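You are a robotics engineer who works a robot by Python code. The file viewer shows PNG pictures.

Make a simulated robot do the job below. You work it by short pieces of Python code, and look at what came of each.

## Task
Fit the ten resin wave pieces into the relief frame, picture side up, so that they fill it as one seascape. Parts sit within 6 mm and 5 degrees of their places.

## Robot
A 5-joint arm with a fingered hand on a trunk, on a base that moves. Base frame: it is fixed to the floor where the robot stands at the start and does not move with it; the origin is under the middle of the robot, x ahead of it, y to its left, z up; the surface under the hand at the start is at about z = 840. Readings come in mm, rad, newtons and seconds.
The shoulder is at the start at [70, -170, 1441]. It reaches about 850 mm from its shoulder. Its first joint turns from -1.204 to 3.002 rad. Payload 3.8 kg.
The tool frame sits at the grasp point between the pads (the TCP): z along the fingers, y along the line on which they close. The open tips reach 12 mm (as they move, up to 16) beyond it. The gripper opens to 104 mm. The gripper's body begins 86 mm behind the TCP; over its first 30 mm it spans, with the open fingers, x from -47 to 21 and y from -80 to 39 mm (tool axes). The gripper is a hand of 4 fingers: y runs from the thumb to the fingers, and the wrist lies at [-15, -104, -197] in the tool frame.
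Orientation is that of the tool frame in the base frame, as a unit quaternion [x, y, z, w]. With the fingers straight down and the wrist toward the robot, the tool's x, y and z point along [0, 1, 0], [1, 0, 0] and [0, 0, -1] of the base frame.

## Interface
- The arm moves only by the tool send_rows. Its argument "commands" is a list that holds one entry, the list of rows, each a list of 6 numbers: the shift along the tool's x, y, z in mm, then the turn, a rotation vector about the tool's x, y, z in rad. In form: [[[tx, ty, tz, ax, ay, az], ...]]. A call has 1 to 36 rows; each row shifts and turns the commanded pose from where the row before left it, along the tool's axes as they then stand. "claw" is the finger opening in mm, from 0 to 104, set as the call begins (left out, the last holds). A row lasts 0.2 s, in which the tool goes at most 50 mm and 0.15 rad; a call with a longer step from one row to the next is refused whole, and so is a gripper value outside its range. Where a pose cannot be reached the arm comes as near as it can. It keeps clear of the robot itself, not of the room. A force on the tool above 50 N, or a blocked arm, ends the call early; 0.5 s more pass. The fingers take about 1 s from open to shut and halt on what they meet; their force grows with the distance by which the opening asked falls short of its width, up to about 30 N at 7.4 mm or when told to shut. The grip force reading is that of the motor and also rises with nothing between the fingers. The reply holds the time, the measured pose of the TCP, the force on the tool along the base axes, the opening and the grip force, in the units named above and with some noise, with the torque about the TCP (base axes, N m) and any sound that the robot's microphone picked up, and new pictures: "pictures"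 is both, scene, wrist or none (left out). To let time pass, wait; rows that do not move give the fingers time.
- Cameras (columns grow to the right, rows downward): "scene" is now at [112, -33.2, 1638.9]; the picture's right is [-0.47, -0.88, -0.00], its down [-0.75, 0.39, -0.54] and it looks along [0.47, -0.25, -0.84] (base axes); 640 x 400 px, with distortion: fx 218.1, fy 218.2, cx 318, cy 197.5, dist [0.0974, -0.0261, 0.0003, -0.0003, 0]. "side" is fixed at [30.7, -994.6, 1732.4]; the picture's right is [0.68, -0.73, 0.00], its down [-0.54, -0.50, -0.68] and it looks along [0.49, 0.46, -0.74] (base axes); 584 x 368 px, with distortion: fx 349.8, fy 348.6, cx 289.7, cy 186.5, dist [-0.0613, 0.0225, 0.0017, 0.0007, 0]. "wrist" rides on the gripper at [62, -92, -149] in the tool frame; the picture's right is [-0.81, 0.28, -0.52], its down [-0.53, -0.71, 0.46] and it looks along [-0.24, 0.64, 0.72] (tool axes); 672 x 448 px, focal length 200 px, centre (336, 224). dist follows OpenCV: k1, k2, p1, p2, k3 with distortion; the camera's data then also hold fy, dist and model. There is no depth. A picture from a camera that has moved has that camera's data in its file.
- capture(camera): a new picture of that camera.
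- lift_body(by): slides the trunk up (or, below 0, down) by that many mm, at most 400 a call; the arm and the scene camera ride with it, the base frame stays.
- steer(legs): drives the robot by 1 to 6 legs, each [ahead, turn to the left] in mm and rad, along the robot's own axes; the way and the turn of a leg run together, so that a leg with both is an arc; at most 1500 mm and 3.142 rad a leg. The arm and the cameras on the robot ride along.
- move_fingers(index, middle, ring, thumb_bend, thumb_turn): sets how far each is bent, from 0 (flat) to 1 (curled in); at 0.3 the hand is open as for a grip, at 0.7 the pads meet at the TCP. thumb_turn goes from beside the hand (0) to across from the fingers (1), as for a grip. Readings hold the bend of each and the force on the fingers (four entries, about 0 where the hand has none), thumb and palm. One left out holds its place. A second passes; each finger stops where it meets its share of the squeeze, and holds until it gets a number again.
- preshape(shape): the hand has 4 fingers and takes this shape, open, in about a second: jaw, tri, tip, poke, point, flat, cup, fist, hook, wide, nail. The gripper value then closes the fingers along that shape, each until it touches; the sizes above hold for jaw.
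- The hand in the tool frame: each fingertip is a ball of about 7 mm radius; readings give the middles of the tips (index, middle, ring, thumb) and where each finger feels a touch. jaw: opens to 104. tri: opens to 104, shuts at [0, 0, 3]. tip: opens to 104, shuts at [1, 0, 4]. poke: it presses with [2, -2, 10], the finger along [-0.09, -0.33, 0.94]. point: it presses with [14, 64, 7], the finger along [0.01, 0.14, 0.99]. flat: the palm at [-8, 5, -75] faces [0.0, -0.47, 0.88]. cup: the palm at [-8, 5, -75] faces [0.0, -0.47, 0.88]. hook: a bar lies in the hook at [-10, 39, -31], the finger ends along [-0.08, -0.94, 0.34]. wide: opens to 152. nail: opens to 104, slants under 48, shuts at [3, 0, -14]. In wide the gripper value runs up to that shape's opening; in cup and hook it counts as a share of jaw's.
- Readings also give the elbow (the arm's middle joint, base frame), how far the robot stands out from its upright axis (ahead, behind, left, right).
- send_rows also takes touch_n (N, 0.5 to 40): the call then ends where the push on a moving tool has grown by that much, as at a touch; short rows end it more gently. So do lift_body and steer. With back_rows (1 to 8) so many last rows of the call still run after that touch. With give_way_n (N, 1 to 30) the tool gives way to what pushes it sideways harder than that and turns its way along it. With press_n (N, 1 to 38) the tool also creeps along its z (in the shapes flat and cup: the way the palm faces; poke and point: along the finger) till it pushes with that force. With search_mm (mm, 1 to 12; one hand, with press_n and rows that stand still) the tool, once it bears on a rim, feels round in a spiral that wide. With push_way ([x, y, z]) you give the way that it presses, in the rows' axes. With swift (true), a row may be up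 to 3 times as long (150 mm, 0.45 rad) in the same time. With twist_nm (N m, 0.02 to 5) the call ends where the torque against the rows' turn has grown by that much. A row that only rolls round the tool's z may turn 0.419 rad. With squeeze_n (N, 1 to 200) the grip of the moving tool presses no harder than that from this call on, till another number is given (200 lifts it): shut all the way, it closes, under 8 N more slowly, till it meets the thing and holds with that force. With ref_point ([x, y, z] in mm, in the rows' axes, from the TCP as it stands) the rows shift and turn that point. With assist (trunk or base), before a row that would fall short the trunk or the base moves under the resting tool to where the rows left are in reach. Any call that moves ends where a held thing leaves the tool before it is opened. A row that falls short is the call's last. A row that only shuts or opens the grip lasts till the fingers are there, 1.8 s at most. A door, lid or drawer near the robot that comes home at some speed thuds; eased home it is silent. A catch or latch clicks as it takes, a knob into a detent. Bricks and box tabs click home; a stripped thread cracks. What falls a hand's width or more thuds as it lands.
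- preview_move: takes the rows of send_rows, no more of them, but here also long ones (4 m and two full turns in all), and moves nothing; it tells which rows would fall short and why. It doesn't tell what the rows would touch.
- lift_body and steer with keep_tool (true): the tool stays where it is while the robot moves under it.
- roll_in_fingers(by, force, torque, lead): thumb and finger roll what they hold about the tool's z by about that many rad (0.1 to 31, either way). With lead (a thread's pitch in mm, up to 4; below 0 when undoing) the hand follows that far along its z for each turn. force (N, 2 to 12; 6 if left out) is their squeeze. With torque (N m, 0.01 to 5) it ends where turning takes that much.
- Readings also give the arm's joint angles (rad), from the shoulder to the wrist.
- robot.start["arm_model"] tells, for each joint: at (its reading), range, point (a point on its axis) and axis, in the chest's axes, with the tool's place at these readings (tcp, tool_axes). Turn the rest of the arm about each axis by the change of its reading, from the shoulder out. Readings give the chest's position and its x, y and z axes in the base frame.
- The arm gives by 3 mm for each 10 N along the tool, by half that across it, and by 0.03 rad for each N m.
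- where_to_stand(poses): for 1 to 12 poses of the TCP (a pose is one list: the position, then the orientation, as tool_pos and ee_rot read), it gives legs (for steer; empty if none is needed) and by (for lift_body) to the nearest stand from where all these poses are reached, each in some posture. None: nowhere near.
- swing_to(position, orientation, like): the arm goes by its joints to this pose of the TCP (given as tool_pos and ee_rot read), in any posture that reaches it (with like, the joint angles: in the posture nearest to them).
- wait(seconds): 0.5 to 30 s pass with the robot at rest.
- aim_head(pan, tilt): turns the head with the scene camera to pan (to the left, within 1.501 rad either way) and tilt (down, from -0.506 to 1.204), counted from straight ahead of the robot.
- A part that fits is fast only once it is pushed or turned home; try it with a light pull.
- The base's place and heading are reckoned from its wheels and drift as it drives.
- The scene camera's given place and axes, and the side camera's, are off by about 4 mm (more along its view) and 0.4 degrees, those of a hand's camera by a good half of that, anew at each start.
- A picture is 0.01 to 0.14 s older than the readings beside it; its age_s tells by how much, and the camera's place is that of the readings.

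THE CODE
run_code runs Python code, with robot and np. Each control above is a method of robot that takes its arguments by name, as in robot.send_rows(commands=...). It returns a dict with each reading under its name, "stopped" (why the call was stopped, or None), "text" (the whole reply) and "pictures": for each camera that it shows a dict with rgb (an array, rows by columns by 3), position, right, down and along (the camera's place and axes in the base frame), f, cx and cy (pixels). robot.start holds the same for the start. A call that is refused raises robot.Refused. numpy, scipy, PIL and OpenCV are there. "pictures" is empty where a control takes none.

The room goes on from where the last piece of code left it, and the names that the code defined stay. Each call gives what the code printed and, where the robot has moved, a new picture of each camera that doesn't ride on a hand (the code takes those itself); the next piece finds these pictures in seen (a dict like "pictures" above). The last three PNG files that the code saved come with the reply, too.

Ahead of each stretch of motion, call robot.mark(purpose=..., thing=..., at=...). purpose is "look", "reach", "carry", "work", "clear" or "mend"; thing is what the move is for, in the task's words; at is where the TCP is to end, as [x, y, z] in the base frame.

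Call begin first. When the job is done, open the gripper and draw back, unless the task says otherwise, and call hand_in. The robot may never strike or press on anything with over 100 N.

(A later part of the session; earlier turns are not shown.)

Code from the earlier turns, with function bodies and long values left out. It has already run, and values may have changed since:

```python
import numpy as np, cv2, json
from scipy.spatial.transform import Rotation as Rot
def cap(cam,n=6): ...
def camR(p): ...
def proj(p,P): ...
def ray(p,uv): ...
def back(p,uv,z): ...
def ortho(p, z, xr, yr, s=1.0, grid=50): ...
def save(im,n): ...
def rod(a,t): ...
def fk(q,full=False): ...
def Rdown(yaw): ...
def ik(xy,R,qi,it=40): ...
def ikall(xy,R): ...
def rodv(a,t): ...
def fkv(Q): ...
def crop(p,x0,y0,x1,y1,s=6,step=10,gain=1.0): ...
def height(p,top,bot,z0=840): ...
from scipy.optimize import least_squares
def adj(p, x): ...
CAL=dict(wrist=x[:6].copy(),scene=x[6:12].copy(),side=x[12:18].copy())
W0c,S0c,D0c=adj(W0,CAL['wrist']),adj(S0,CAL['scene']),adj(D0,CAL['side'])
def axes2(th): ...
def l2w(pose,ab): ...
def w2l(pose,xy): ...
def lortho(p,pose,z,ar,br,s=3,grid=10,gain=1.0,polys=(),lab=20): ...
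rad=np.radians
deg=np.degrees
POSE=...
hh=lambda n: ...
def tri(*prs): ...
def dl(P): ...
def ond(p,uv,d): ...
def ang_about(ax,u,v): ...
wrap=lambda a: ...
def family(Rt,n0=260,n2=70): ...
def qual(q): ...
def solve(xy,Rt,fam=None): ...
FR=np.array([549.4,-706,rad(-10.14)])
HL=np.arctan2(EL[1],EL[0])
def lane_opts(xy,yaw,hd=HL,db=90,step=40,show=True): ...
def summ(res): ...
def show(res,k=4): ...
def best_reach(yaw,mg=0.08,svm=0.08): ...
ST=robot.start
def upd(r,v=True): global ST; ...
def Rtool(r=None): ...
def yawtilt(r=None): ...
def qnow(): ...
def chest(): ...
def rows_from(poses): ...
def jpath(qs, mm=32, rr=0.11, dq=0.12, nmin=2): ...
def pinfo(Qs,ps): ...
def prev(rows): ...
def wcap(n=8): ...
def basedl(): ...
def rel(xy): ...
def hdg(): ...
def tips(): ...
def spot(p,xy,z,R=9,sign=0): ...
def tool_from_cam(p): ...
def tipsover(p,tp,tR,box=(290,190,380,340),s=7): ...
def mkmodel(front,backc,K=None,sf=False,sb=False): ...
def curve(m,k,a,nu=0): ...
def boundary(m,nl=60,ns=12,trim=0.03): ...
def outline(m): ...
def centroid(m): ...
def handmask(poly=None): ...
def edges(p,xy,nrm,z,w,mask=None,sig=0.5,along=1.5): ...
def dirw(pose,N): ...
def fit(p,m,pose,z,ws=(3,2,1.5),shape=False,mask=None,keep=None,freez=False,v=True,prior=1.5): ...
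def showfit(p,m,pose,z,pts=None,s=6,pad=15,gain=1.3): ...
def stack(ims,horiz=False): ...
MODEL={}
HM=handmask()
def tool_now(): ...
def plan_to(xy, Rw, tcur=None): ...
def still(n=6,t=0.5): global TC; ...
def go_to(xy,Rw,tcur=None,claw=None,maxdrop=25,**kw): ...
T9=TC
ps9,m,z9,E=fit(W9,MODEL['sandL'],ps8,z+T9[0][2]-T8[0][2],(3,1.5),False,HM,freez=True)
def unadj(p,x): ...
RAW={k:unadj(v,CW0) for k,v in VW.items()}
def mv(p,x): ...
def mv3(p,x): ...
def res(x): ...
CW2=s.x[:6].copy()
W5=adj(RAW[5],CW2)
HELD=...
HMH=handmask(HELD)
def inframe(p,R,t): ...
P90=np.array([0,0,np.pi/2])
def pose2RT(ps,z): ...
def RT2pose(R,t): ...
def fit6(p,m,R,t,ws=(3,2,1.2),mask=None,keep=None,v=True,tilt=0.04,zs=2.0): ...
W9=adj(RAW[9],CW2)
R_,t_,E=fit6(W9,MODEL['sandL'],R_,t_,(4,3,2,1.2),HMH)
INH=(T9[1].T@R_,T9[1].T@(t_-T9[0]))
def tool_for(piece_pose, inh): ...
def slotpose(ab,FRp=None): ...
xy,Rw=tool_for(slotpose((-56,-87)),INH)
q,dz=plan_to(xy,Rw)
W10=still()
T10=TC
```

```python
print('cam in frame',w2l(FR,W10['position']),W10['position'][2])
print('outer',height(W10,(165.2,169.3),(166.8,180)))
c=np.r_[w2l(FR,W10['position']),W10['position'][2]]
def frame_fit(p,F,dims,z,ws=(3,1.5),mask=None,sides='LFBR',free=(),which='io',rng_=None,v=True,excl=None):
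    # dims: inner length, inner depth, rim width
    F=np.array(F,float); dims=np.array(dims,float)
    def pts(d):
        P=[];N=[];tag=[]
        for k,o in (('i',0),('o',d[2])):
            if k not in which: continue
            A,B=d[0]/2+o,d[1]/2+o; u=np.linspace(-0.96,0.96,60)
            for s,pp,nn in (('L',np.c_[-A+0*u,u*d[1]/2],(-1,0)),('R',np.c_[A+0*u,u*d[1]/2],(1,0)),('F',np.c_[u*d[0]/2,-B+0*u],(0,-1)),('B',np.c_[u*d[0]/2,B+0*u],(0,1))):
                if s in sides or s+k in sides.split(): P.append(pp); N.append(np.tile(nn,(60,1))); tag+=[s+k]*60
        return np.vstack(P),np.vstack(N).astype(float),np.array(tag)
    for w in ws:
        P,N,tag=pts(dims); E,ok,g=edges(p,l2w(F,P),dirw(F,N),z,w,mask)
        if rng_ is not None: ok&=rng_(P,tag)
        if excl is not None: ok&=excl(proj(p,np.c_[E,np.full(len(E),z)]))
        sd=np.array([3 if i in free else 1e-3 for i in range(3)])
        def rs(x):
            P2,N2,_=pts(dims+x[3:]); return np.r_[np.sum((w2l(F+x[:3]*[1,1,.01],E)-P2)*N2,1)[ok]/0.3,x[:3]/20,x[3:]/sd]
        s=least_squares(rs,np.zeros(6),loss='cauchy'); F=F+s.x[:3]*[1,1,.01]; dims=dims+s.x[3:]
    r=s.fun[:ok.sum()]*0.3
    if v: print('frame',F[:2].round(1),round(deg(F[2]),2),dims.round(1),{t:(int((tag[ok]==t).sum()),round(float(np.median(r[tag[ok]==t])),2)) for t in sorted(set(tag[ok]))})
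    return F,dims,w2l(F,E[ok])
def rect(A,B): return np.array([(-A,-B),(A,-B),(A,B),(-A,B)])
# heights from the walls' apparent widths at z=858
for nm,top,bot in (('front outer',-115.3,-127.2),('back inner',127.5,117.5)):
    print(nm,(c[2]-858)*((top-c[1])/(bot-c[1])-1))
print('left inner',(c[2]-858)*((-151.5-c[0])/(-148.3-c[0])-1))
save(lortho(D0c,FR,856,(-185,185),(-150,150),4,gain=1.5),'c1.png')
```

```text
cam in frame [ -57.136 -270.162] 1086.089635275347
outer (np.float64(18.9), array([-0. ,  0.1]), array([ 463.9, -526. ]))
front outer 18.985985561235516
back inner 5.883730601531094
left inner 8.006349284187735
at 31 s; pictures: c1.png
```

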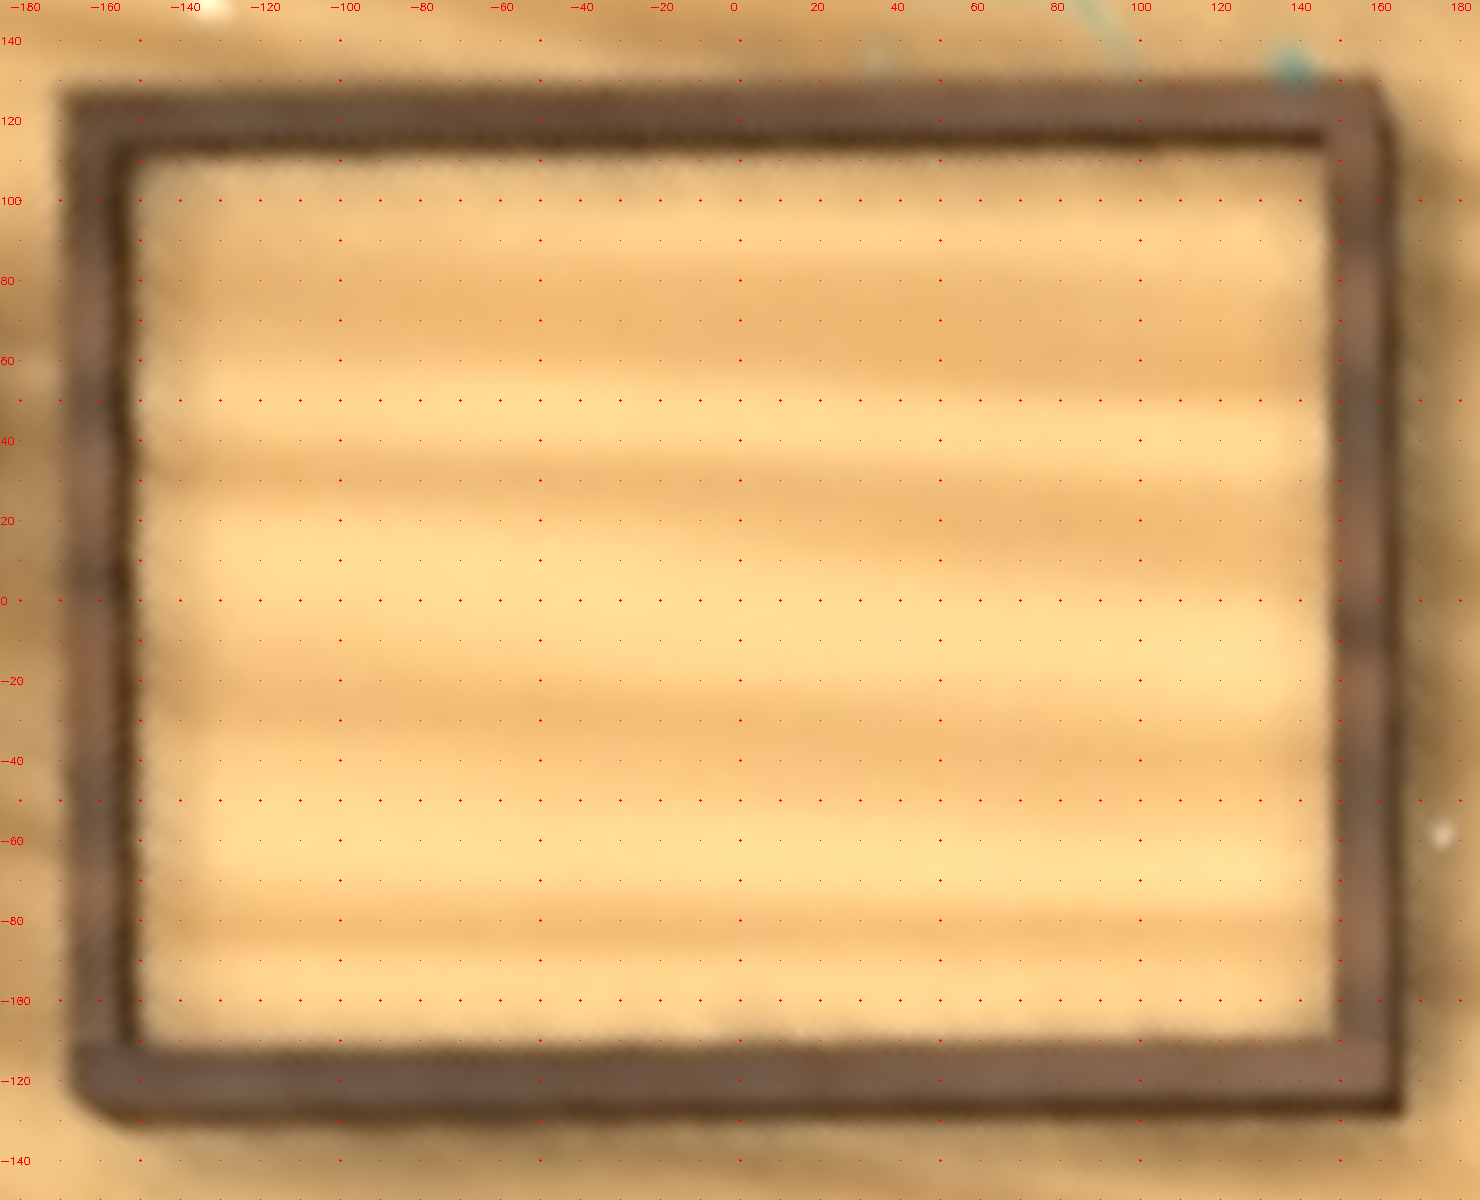

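```python
ZR=859.
def piece_excl(p,R,t,m,h,pad=3):
    o=outline(m); P=np.vstack([np.c_[o,np.zeros(len(o))],np.c_[o,np.full(len(o),-h)]])@R.T+t
    uv=proj(p,P); M=np.zeros((448,672),np.uint8); n=len(o)
    cv2.fillPoly(M,[np.int32(uv[:n])],1); cv2.fillPoly(M,[np.int32(uv[n:])],1)
    for i in range(n): cv2.fillConvexPoly(M,np.int32([uv[i],uv[(i+1)%n],uv[n+(i+1)%n],uv[n+i]]),1)
    return cv2.dilate(M,np.ones((2*pad+1,2*pad+1),np.uint8))
def held(W,T,name,inh,**k):
    R,t,E=fit6(W,MODEL[name],T[1]@inh[0],T[1]@inh[1]+T[0],mask=HMH,**k)
    return (T[1].T@R,T[1].T@(t-T[0])),R,t,E
INH,R_,t_,E=held(W10,T10,'sandL',INH); print(INH[1])
MK=np.maximum(HMH,piece_excl(W10,R_,t_,MODEL['sandL'],16))
F1=np.r_[l2w(FR,[2,12.5]),FR[2]+rad(0.7)]
F1,DIM,E=frame_fit(W10,F1,(305,228,13.3),ZR,(2,1.5),MK,'LFB',free=(1,2))
FD,DD,E2=frame_fit(D0c,np.r_[l2w(FR,[-3,2.5]),FR[2]+rad(.4)],(305,227,13),ZR,(4,3),None,'Lo Bo Fi Ri'.replace('L','l').replace('B','b') if False else 'LFBR',free=(0,1),rng_=lambda P,t:np.isin(t,['Lo','Bo','Fi','Ri']))
pm=np.r_[l2w(POSE['mintL'],[3.5,10]),POSE['mintL'][2]-rad(2.0)]
o=np.array(POSE['mintL'])
MODEL['mintL']=mkmodel(w2l(pm,l2w(o,[(-91.8,-14.5),(-80,-12.7),(-55,-6.5),(-32,-4.3),(-10,-8.7),(15,-17.5),(36,-20.3),(65,-15),(96.5,-10.5)])),w2l(pm,l2w(o,[(-90,33),(-72,38.7),(-55,41.5),(-28,34.5),(2,26.4),(25,31),(51,36.7),(75,30.5),(98,22.3)])),K=11)
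pm,MODEL['mintL'],z,E3=fit(W10,MODEL['mintL'],pm,859,(1.5,1.0,1.0),True,MK)
save(stack([showfit(W10,MODEL['mintL'],pm,859,E3),lortho(W10,F1,ZR,(-175,60),(-135,-60),5.5,gain=1.5,polys=[rect(DIM[0]/2,DIM[1]/2)])]),'c1.png')
FR0=FR.copy(); FR=F1
xy,Rw=tool_for(slotpose((-DIM[0]/2+2+93.7,-DIM[1]/2+2+22.5)),INH)
go_to(xy,Rw,T10)
```

```text
fit6 [ 359.  -686.9  943. ] th -19.29 tilt a,b [-2.18 -2.36] n 74 med 0.07
[ 4.503  0.519 -3.14 ]
frame [ 562.6 -710.3] -9.28 [305.  228.7  13.7] {np.str_('Bi'): (58, -0.56), np.str_('Bo'): (60, 0.23), np.str_('Fi'): (10, -0.11), np.str_('Fo'): (9, 0.11), np.str_('Li'): (60, 0.22), np.str_('Lo'): (60, -0.15)}
frame [ 551.6 -703.1] -9.59 [302.4 226.5  13. ] {np.str_('Bo'): (60, -0.01), np.str_('Fi'): (60, 0.01), np.str_('Lo'): (60, -0.01), np.str_('Ri'): (60, -0.03)}
fit [ 343.7 -570.8] -16.18 z 859.0 n 138 med|r| 0.04 L [187.8]
dz -22.6 {'z': -478, 'sv': np.float64(0.16), 'mg': np.float64(0.78), 'el': 240} rows 7
t 33.4 stop None tcp [481.2, -645.0, 916.3] yaw/tilt [-9.98, 0.32, -0.03] F [-0.3, -0.6, -0.7] w 35.8 11.8 base [-228.3, -918.8, 1.238] chestz 1395.6
at 33 s; pictures: scene, side, c1.png
```

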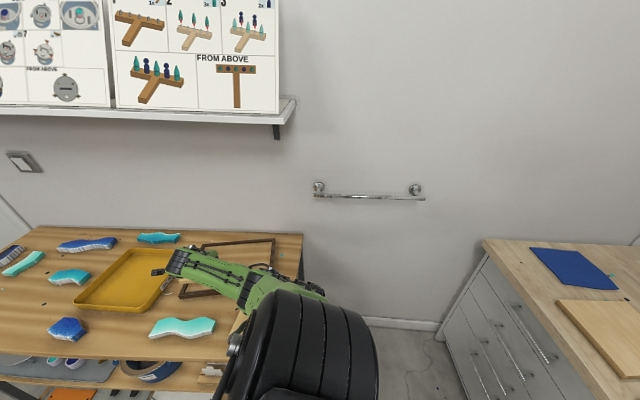

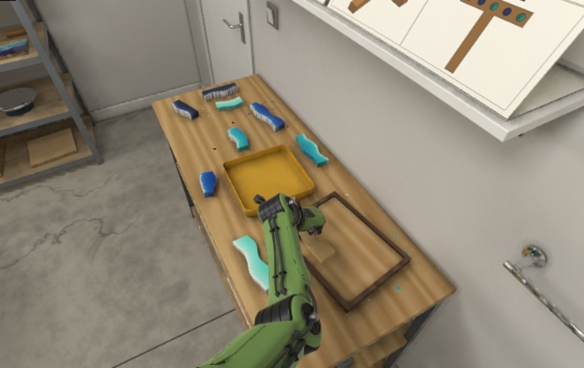

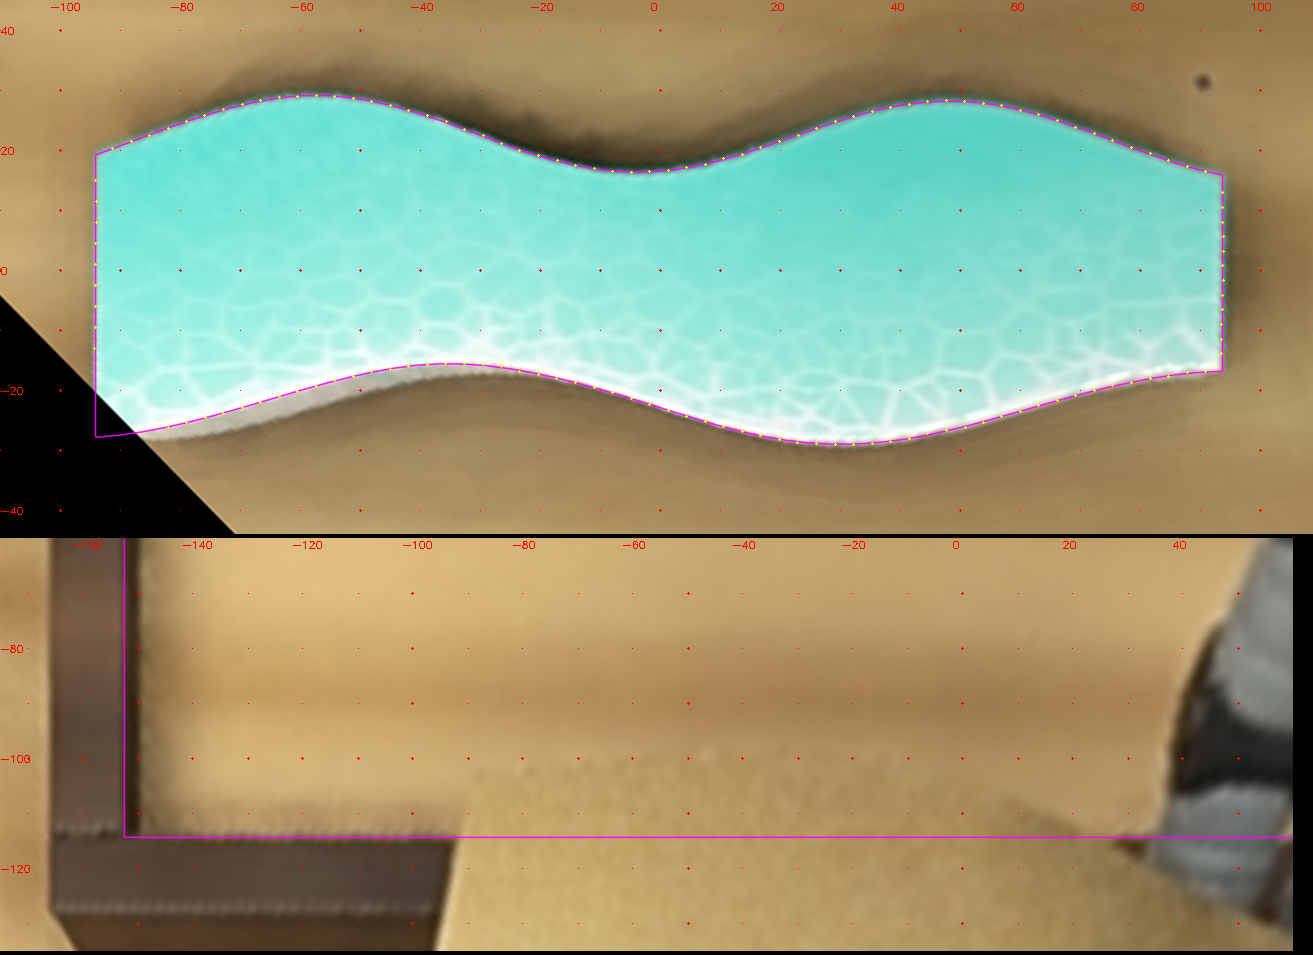

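```python
W11=still(); T11=TC
INH1,R_,t_,E=held(W11,T11,'sandL',INH); print(INH1[1])
upd(robot.lift_body(by=-32))
W12=still(); T12=TC
INH,R_,t_,E=held(W12,T12,'sandL',INH1); print(INH[1])
MK=np.maximum(HMH,piece_excl(W12,R_,t_,MODEL['sandL'],16))
F2,DIM2,E2=frame_fit(W12,FR,DIM,ZR,(3,2,1.5),MK,'LFRB',free=(0,1,2))
save(stack([showfit(inframe(W12,R_,t_),MODEL['sandL'],P90,0,E),lortho(W12,F2,ZR,(-175,175),(-135,-40),4.2,gain=1.5,polys=[rect(DIM2[0]/2,DIM2[1]/2),w2l(F2,np.c_[outline(MODEL['sandL']),np.zeros(104)]@R_.T+t_)])]),'c1.png')
save(crop(W12,100,60,500,448,3,0,1.4),'c2.png')
```

```text
fit6 [ 482.9 -640.3  919.2] th -9.03 tilt a,b [-2.67 -2.45] n 79 med 0.06
[ 4.356  0.506 -3.075]
t 35.0 stop None tcp [483.1, -644.8, 885.9] yaw/tilt [-10.14, 0.31, -0.19] F [-0.1, 0.9, -1.9] w 35.8 12.2 base [-228.3, -918.8, 1.238] chestz 1365.2
fit6 [ 483.1 -640.3  889.2] th -8.94 tilt a,b [-2.69 -2.19] n 82 med 0.05
[ 4.458  0.548 -3.211]
frame [ 562.  -712.4] -9.38 [305.6 231.1  14.3] {np.str_('Bi'): (23, -0.07), np.str_('Bo'): (25, 0.08), np.str_('Fi'): (37, 0.18), np.str_('Fo'): (60, -0.15), np.str_('Li'): (39, -1.03), np.str_('Lo'): (45, 0.06)}
at 36 s; pictures: scene, side, c1.png, c2.png
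```

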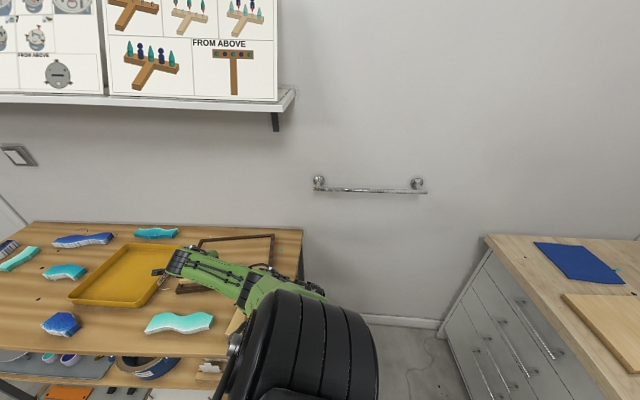

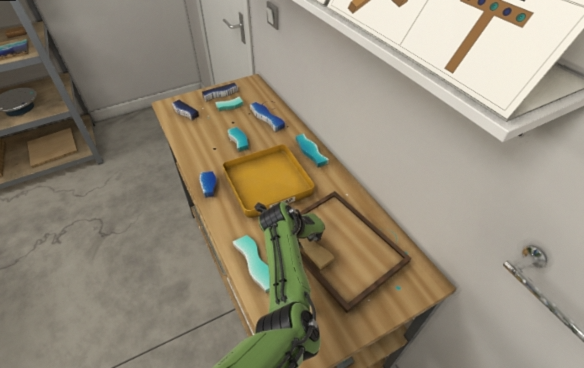

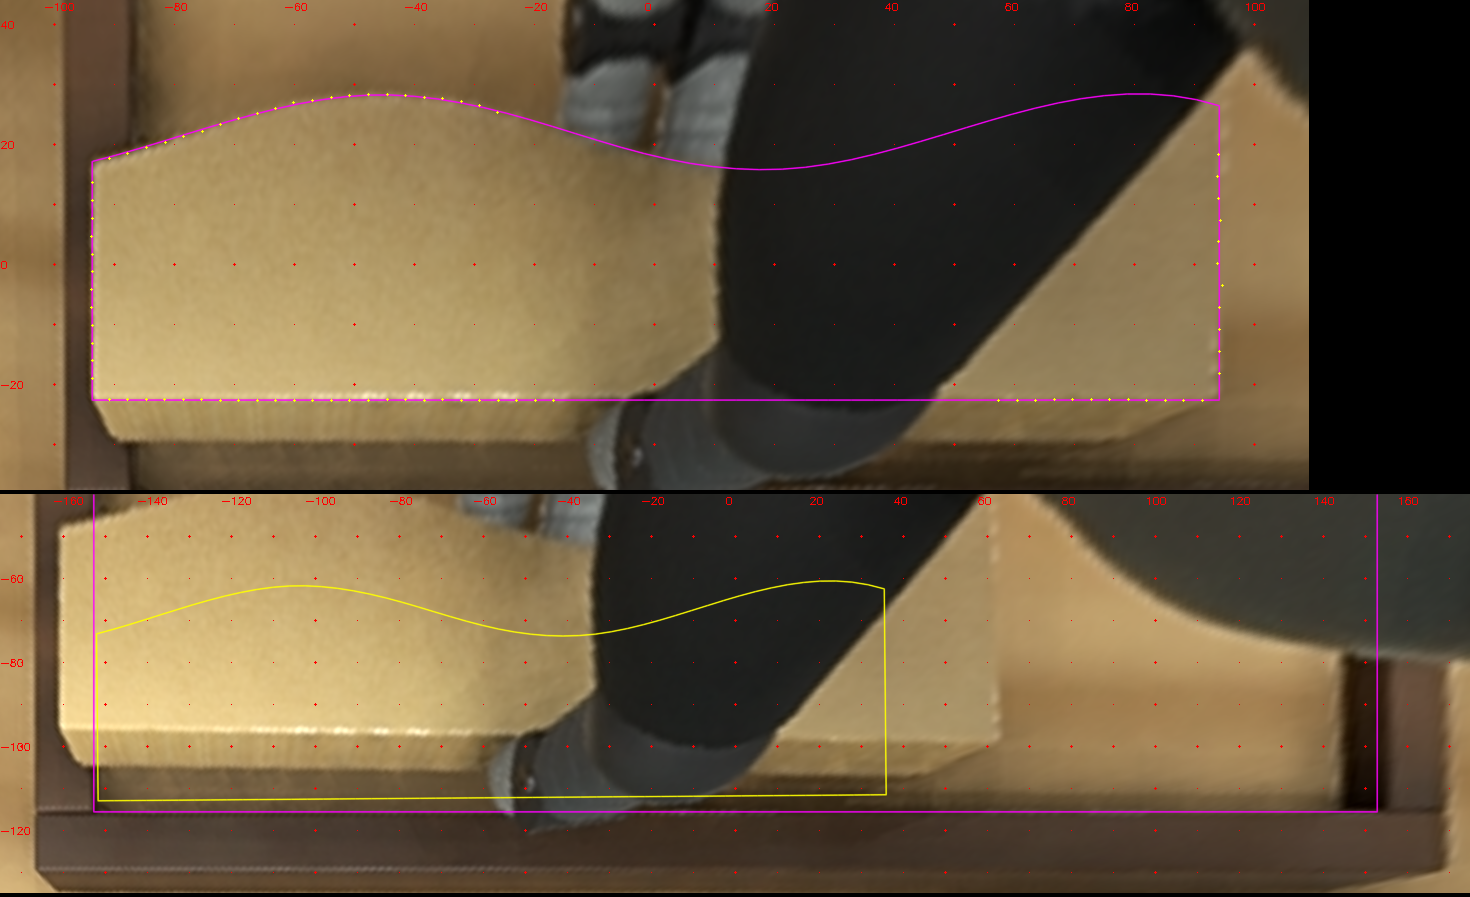

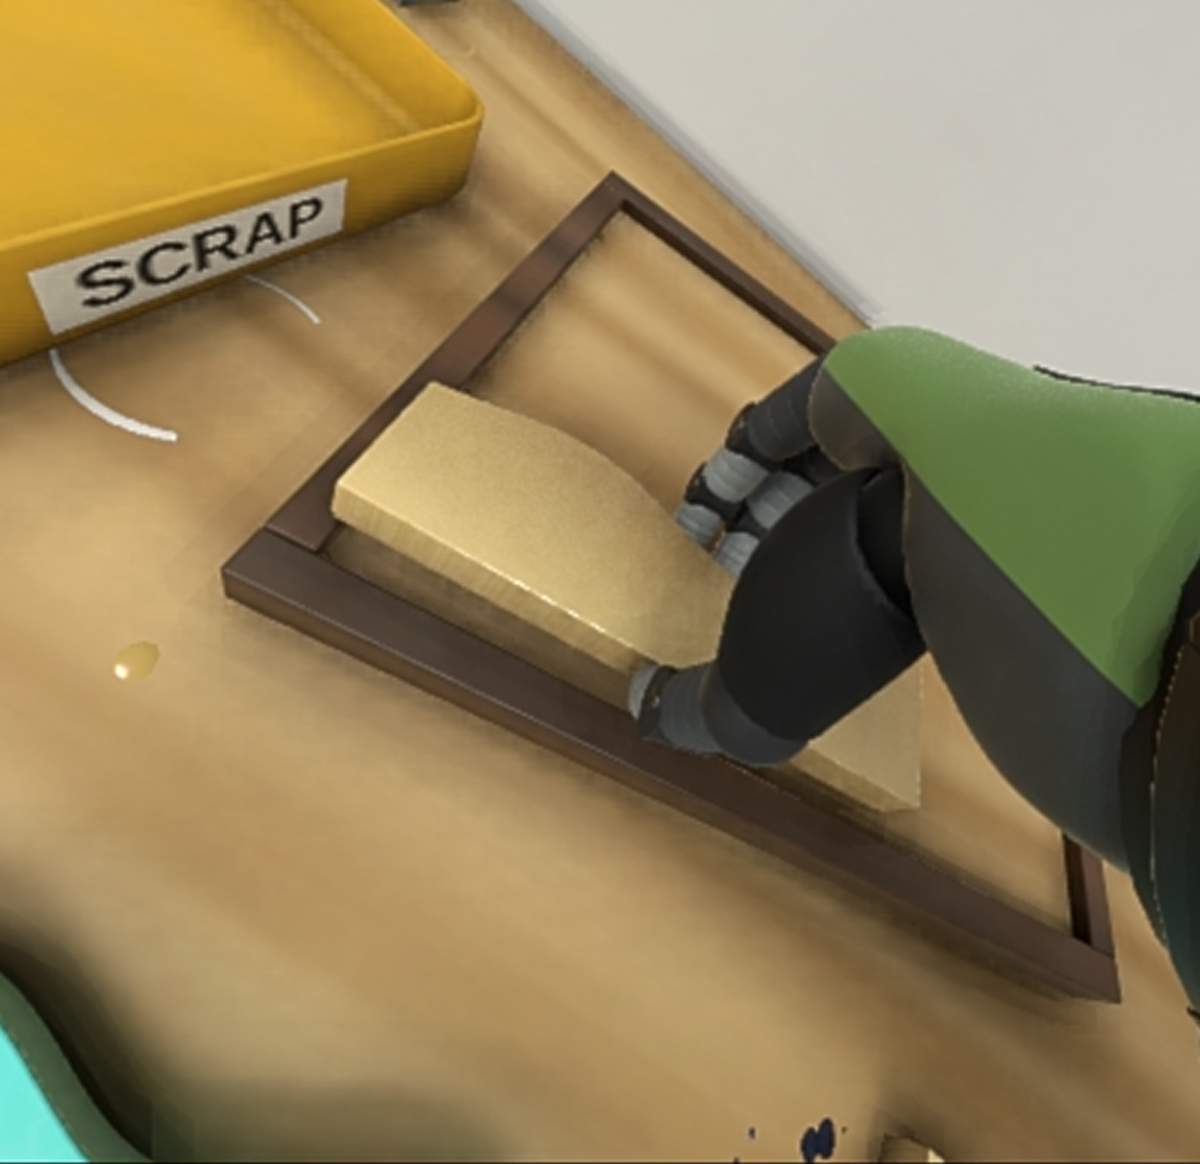

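```python
DIM=np.array([305.,226.,14.])
def corner_fit(W,F,MK,side='L',v=True):
    tags=('Lo','Fi','Fo') if side=='L' else ('Ro','Fi','Fo')
    rg=(lambda P,t:np.isin(t,tags)&(P[:,1]<20)&(P[:,0]<80)) if side=='L' else (lambda P,t:np.isin(t,tags)&(P[:,1]<20))
    return frame_fit(W,F,DIM,ZR,(4,2,1.5),MK,'LFRB',rng_=rg,v=v)[0]
def gaps(name,R,t,F):
    o=outline(MODEL[name]); out=[]
    for z in (0,-hh(name)):
        P=np.c_[o,np.full(len(o),z)]@R.T+t; L=w2l(F,P)
        out.append(dict(left=L[[0,101],0]+DIM[0]/2,right=DIM[0]/2-L[[49,52],0],front=L[[0,49],1]+DIM[1]/2,z=P[[0,49],2]))
    for k in out[0]: print('  ',k,'top',out[0][k].round(1),'bottom',out[1][k].round(1))
F2=corner_fit(W12,F2,MK); gaps('sandL',R_,t_,F2)
goal=slotpose((-DIM[0]/2+1.7+93.7,-DIM[1]/2+1.6+22.5),F2)
xy,Rw=tool_for(goal,INH); print(xy-T12[0][:2])
go_to(xy,Rw,T12)
W13=still(); T13=TC
INH,R_,t_,E=held(W13,T13,'sandL',INH); MK=np.maximum(HMH,piece_excl(W13,R_,t_,MODEL['sandL'],16))
F3=corner_fit(W13,F2,MK); gaps('sandL',R_,t_,F3)
```

```text
frame [ 560.3 -711.6] -9.47 [305. 226.  14.] {np.str_('Fi'): (24, 1.07), np.str_('Fo'): (46, -0.06), np.str_('Lo'): (19, 0.01)}
   left top [1.5 1. ] bottom [0.7 0.3]
   right top [115.9 116.5] bottom [116.7 117.2]
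   front top [1.6 3.3] bottom [1.  2.7]
   z top [894.4 885.6] bottom [878.5 869.6]
[-1.074 -0.412]
dz 5.6 {'z': -474, 'sv': np.float64(0.161), 'mg': np.float64(0.76), 'el': 236} rows 2
t 36.4 stop None tcp [481.7, -646.5, 891.5] yaw/tilt [-10.46, -0.09, -0.07] F [-0.1, 0.3, -1.8] w 35.8 11.7 base [-228.3, -918.8, 1.238] chestz 1365.2
fit6 [ 482.  -639.2  894.6] th -9.4 tilt a,b [-2.28 -2.41] n 80 med 0.06
frame [ 559.8 -709.7] -9.17 [305. 226.  14.] {np.str_('Fi'): (26, 0.05), np.str_('Fo'): (44, -0.1), np.str_('Lo'): (19, 0.0)}
   left top [1.6 1.7] bottom [0.9 1. ]
   right top [115.7 115.6] bottom [116.4 116.3]
   front top [2.8 2. ] bottom [2.1 1.4]
   z top [899.3 891.8] bottom [883.3 875.8]
at 37 s; pictures: scene, side
```

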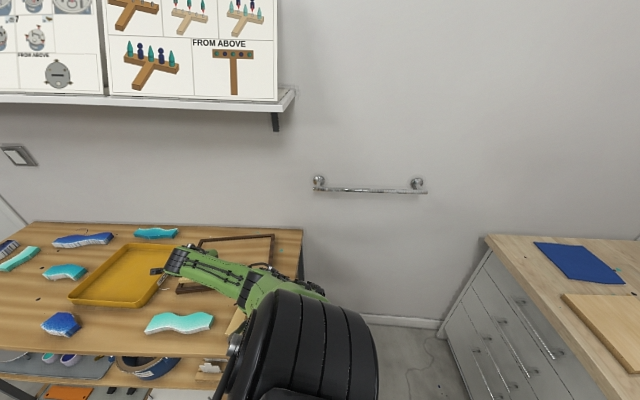

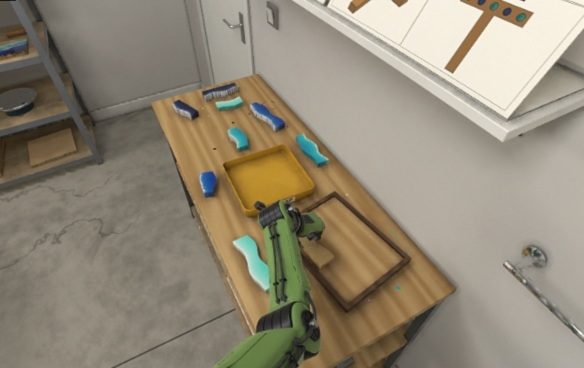

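```python
upd(robot.lift_body(by=-28,touch_n=2.5)); tips(); print(ST['wrist_torque'])
W14=still(); T14=TC; print(TC[0],ST['ft_force'])
INH,R_,t_,E=held(W14,T14,'sandL',INH); MK=np.maximum(HMH,piece_excl(W14,R_,t_,MODEL['sandL'],16))
F4=corner_fit(W14,F3,MK); gaps('sandL',R_,t_,F4)
save(crop(W14,150,130,480,400,4,0,1.4),'c2.png')
```

```text
t 38.7 stop the force on the tool changed by as much as was asked; the commanded pose is now the measured one tcp [480.1, -645.1, 874.6] yaw/tilt [-10.55, -0.18, -0.15] F [-0.4, -1.2, -0.8] w 36.0 12.3 base [-228.3, -918.8, 1.238] chestz 1349.4
tips [[9.1, 26.2, 3.8], [-8.5, 22.6, 3.8], [-25.1, -4.7, -65.1], [-0.4, -26.3, 3.3]] bend [0.55, 0.58, 1.0, 0.55, 1.0] ff [3.7, 7.1, 0.1, 0.0, 10.8, 0.1]
[0.0, 0.01, -0.04]
[ 480.819 -645.126  874.876] [0.3, 0.0, -1.6]
fit6 [ 482.3 -640.5  877.3] th -8.62 tilt a,b [-0.7  -1.72] n 83 med 0.06
frame [ 560.2 -711.5] -9.23 [305. 226.  14.] {np.str_('Fi'): (7, -0.35), np.str_('Fo'): (38, 0.0), np.str_('Lo'): (35, -0.0)}
   left top [1.4 1. ] bottom [1.2 0.8]
   right top [115.8 116.3] bottom [116.  116.5]
   front top [1.2 3.2] bottom [0.7 2.7]
   z top [879.2 876.8] bottom [863.2 860.9]
at 39 s; pictures: scene, side, c2.png
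```

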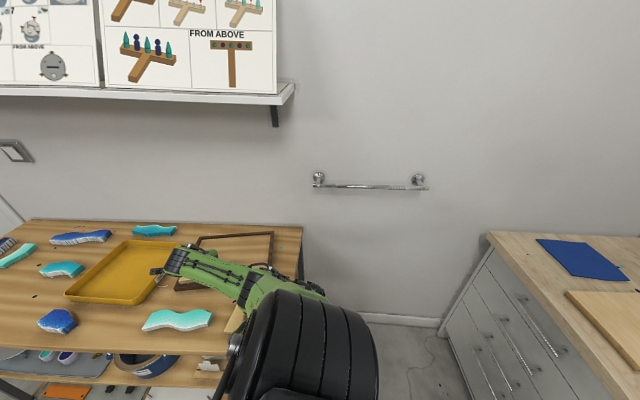

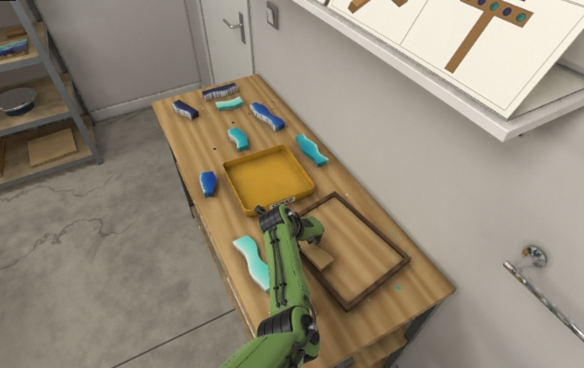

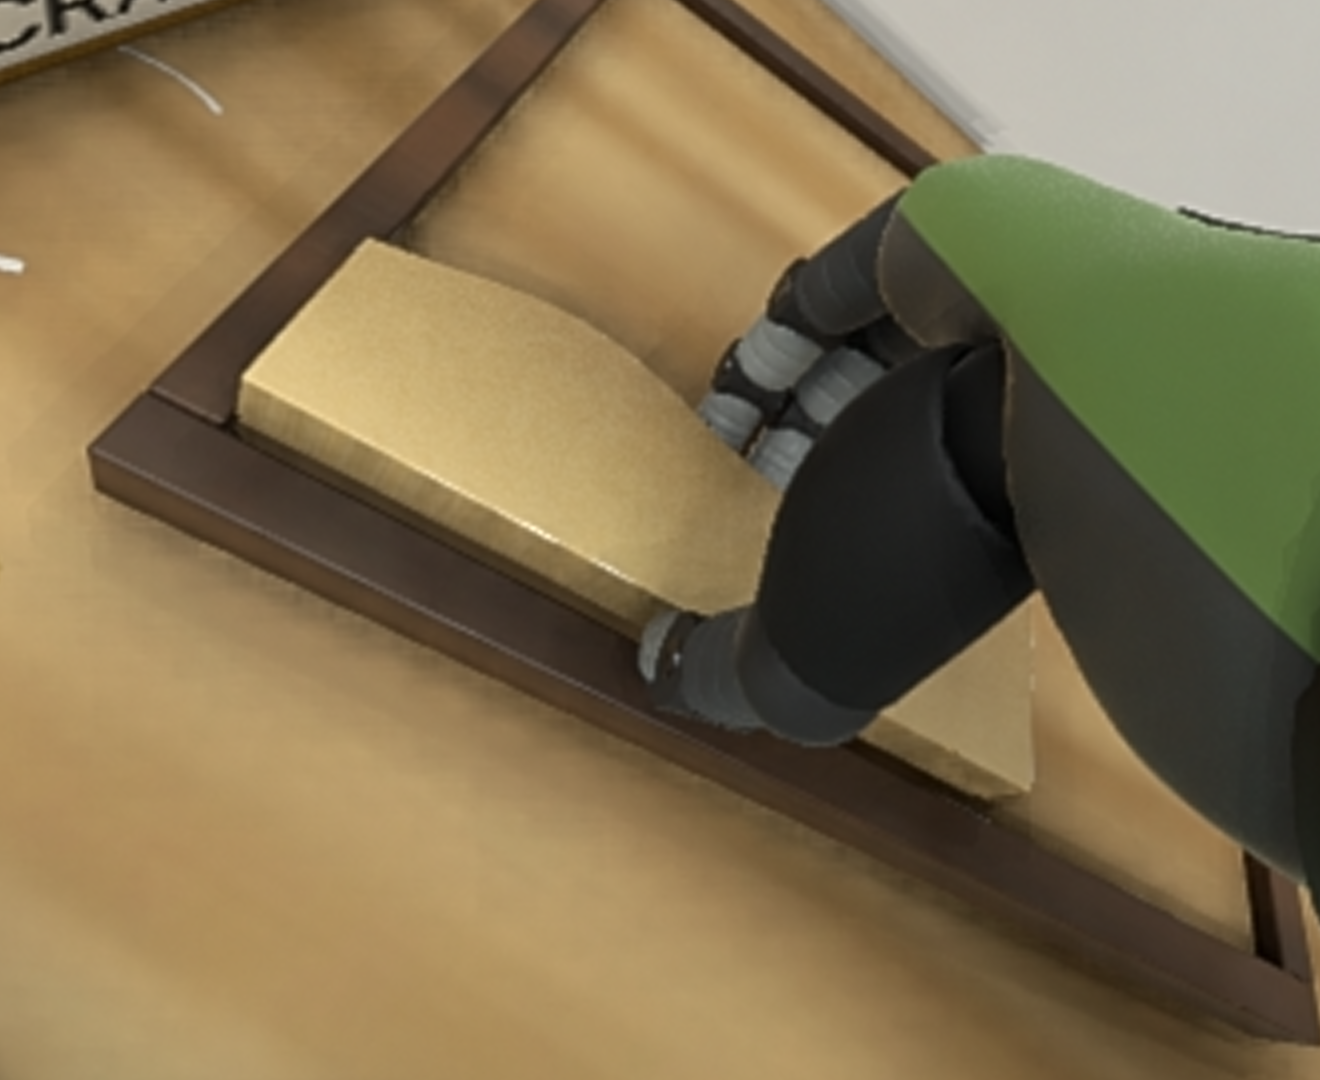

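```python
save(stack([crop(W14,165,200,265,275,9,10,1.8),crop(W14,345,290,490,400,6.2,10,2.2)],True),'c1.png')
ims=[]
for W in (W10,W11,W12,W13,W14):
    ims.append(lortho(W,F3,859,(-175,-125),(-145,-95),6,gain=1.8))
save(stack(ims,True),'c2.png')
for W in (W10,W11,W12,W13,W14): print(w2l(F3,W['position']).round(1),W['position'][2].round(1))
```

```text
[ -63.7 -280. ] 1086.1
[-114.  -175.8] 1063.3
[-113.8 -175.9] 1033.0
[-116.8 -176.2] 1038.1
[-115.3 -175.8] 1021.5
at 39 s; pictures: c1.png, c2.png
```

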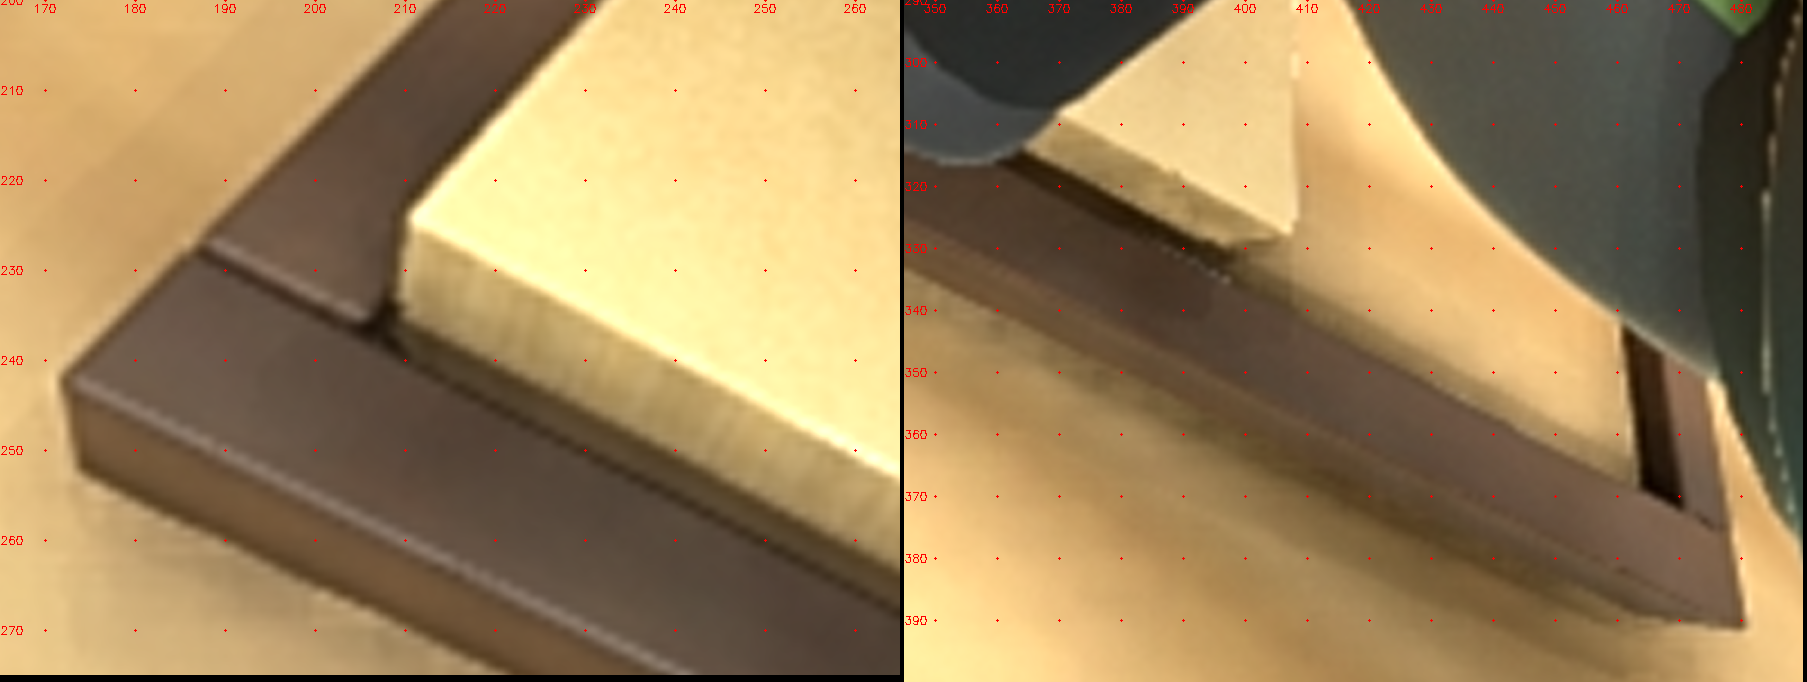

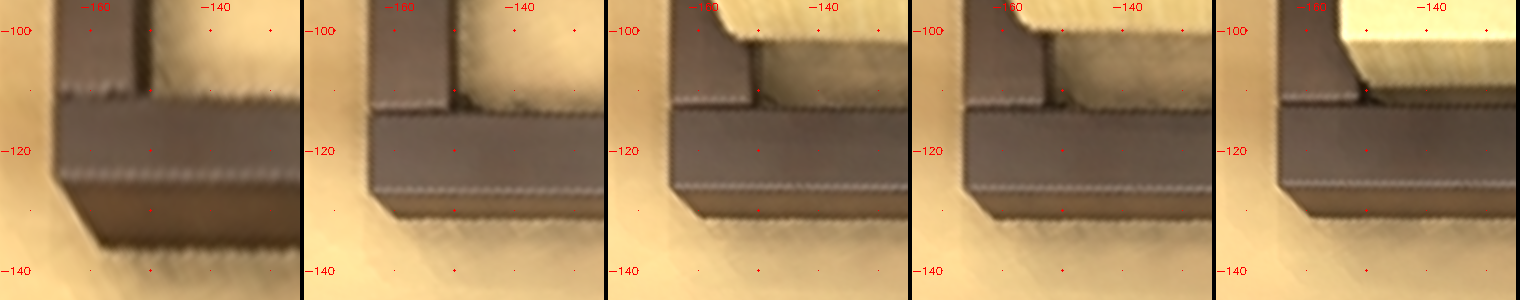

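```python
upd(robot.lift_body(by=-9,touch_n=3.5)); tips(); print(ST['wrist_torque'])
W15=still(); T15=TC; print(TC[0],ST['ft_force'],ST['wrist_torque']); tips()
INH,R_,t_,E=held(W15,T15,'sandL',INH); MK=np.maximum(HMH,piece_excl(W15,R_,t_,MODEL['sandL'],16))
F4=corner_fit(W15,F3,MK); gaps('sandL',R_,t_,F4)
save(crop(W15,150,130,480,400,4,0,1.4),'c2.png')
```

```text
t 40.2 stop the force on the tool changed by as much as was asked; the commanded pose is now the measured one tcp [481.3, -644.8, 875.5] yaw/tilt [-10.55, -0.19, -0.31] F [0.2, -2.3, -0.3] w 35.6 11.7 base [-228.3, -918.8, 1.238] chestz 1349.4
tips [[7.0, 27.0, 4.4], [-9.1, 23.4, 4.1], [-25.1, -4.7, -65.1], [-0.2, -24.2, 3.1]] bend [0.55, 0.58, 1.0, 0.57, 1.0] ff [3.6, 7.2, 0.0, 0.1, 11.5, 0.0]
[-0.01, 0.05, -0.03]
[ 480.528 -644.556  875.09 ] [0.3, -1.6, 0.0] [0.01, 0.02, 0.0]
tips [[7.0, 27.0, 4.4], [-9.1, 23.4, 4.1], [-25.1, -4.7, -65.1], [-0.2, -24.2, 3.1]] bend [0.55, 0.58, 1.0, 0.57, 1.0] ff [3.5, 6.9, 0.0, 0.0, 11.4, 0.0]
fit6 [ 481.7 -640.4  878.1] th -9.03 tilt a,b [ 0.14 -1.5 ] n 81 med 0.05
frame [ 560.  -711.6] -9.22 [305. 226.  14.] {np.str_('Fi'): (6, 0.03), np.str_('Fo'): (38, -0.03), np.str_('Lo'): (35, 0.01)}
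   left top [1.2 1. ] bottom [1.2 1.1]
   right top [116.  116.2] bottom [116.  116.1]
   front top [1.4 2. ] bottom [1.  1.6]
   z top [878.5 878.9] bottom [862.5 862.9]
at 41 s; pictures: scene, side, c2.png
```

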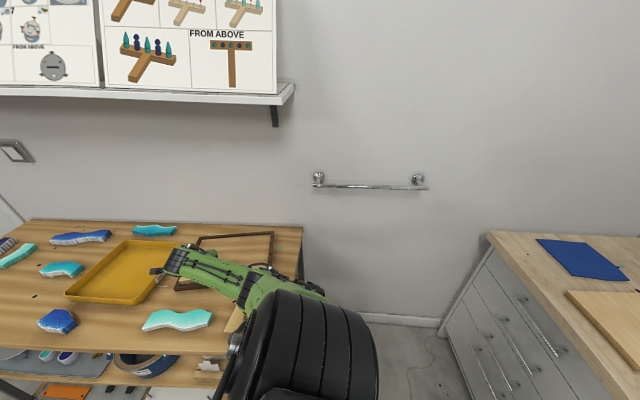

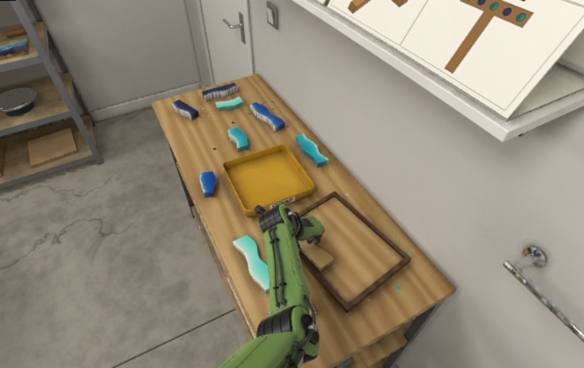

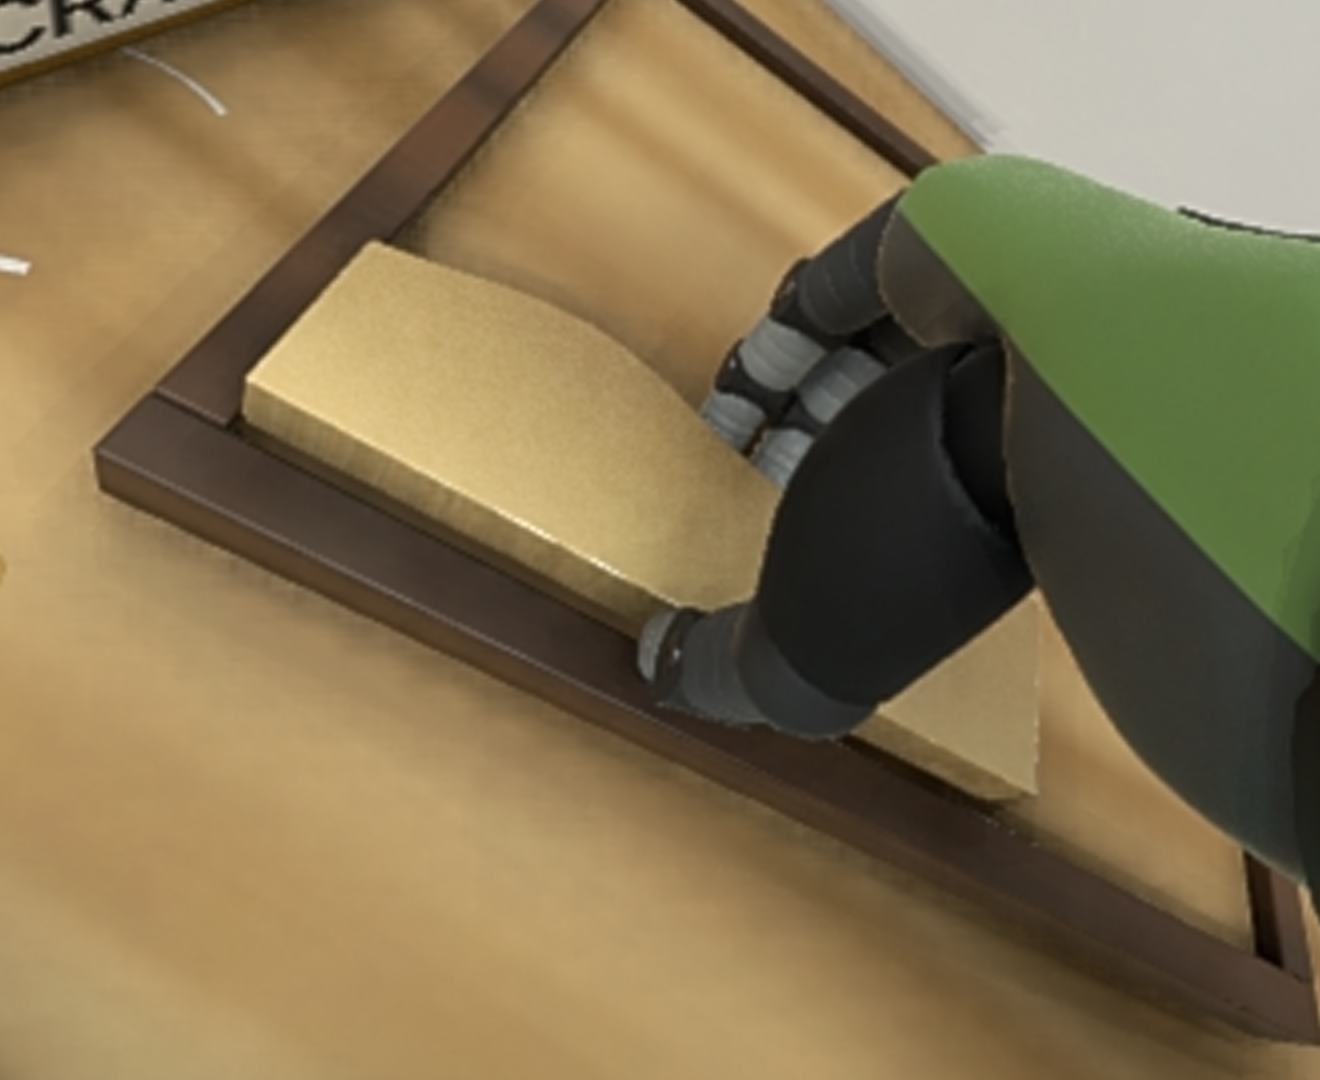

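```python
ys=back(W12,(145.3,280.3),840)[0,:2]
rows_=[]
for W in (W10,W11,W12,W13,W14):
    uv,cs,dm=spot(W,ys if W is not W10 else back(W10,(149.3,192),840)[0,:2],840,10)
    Ff=frame_fit(W,F3,DIM,859,(3,1.5),None,'LF',rng_=lambda P,t:((t=='Lo')&(P[:,1]<-100))|((t=='Fo')&(P[:,0]<-100))|((t=='Fi')&(P[:,0]<-100)&(W is W10 or W is W11)),v=False)[0]
    cn=w2l(F3,l2w(Ff,[-166.5,-127])); s_=w2l(F3,cs); c=np.r_[w2l(F3,W['position']),W['position'][2]]
    rows_.append(np.r_[cn,s_,(cn-c[:2])/(c[2]-859)]); print(rows_[-1].round(2),dm)
A=np.array(rows_); d=A[:,:2]-A[:,2:4]
print('rim above 859 by',np.polyfit(A[:,5],d[:,1],1)[0],np.polyfit(A[:,4],d[:,0],1)[0],'abs',np.polyfit(A[:,5],A[:,1],1)[0],np.polyfit(A[:,4],A[:,0],1)[0])
save(stack([crop(W10,140,150,230,215,9,10,1.5),crop(W11,130,190,220,270,9,10,1.5)],True),'c1.png')
```

```text
[-166.31 -124.9  -170.14 -146.3    -0.45    0.68] 19.315455376706208
[-164.61 -127.1  -170.17 -151.19   -0.25    0.24] 119.11275209587603
[-165.07 -126.4  -170.13 -150.94   -0.29    0.28] 117.9124611235918
[-166.7  -126.78 -171.98 -151.14   -0.28    0.28] 115.95285008181912
[-165.03 -125.97 -169.9  -150.6    -0.31    0.31] 115.85052422638778
rim above 859 by -7.099845462812661 8.252573058708649 abs 4.319197434848821 5.577738673988819
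at 41 s; pictures: c1.png
```

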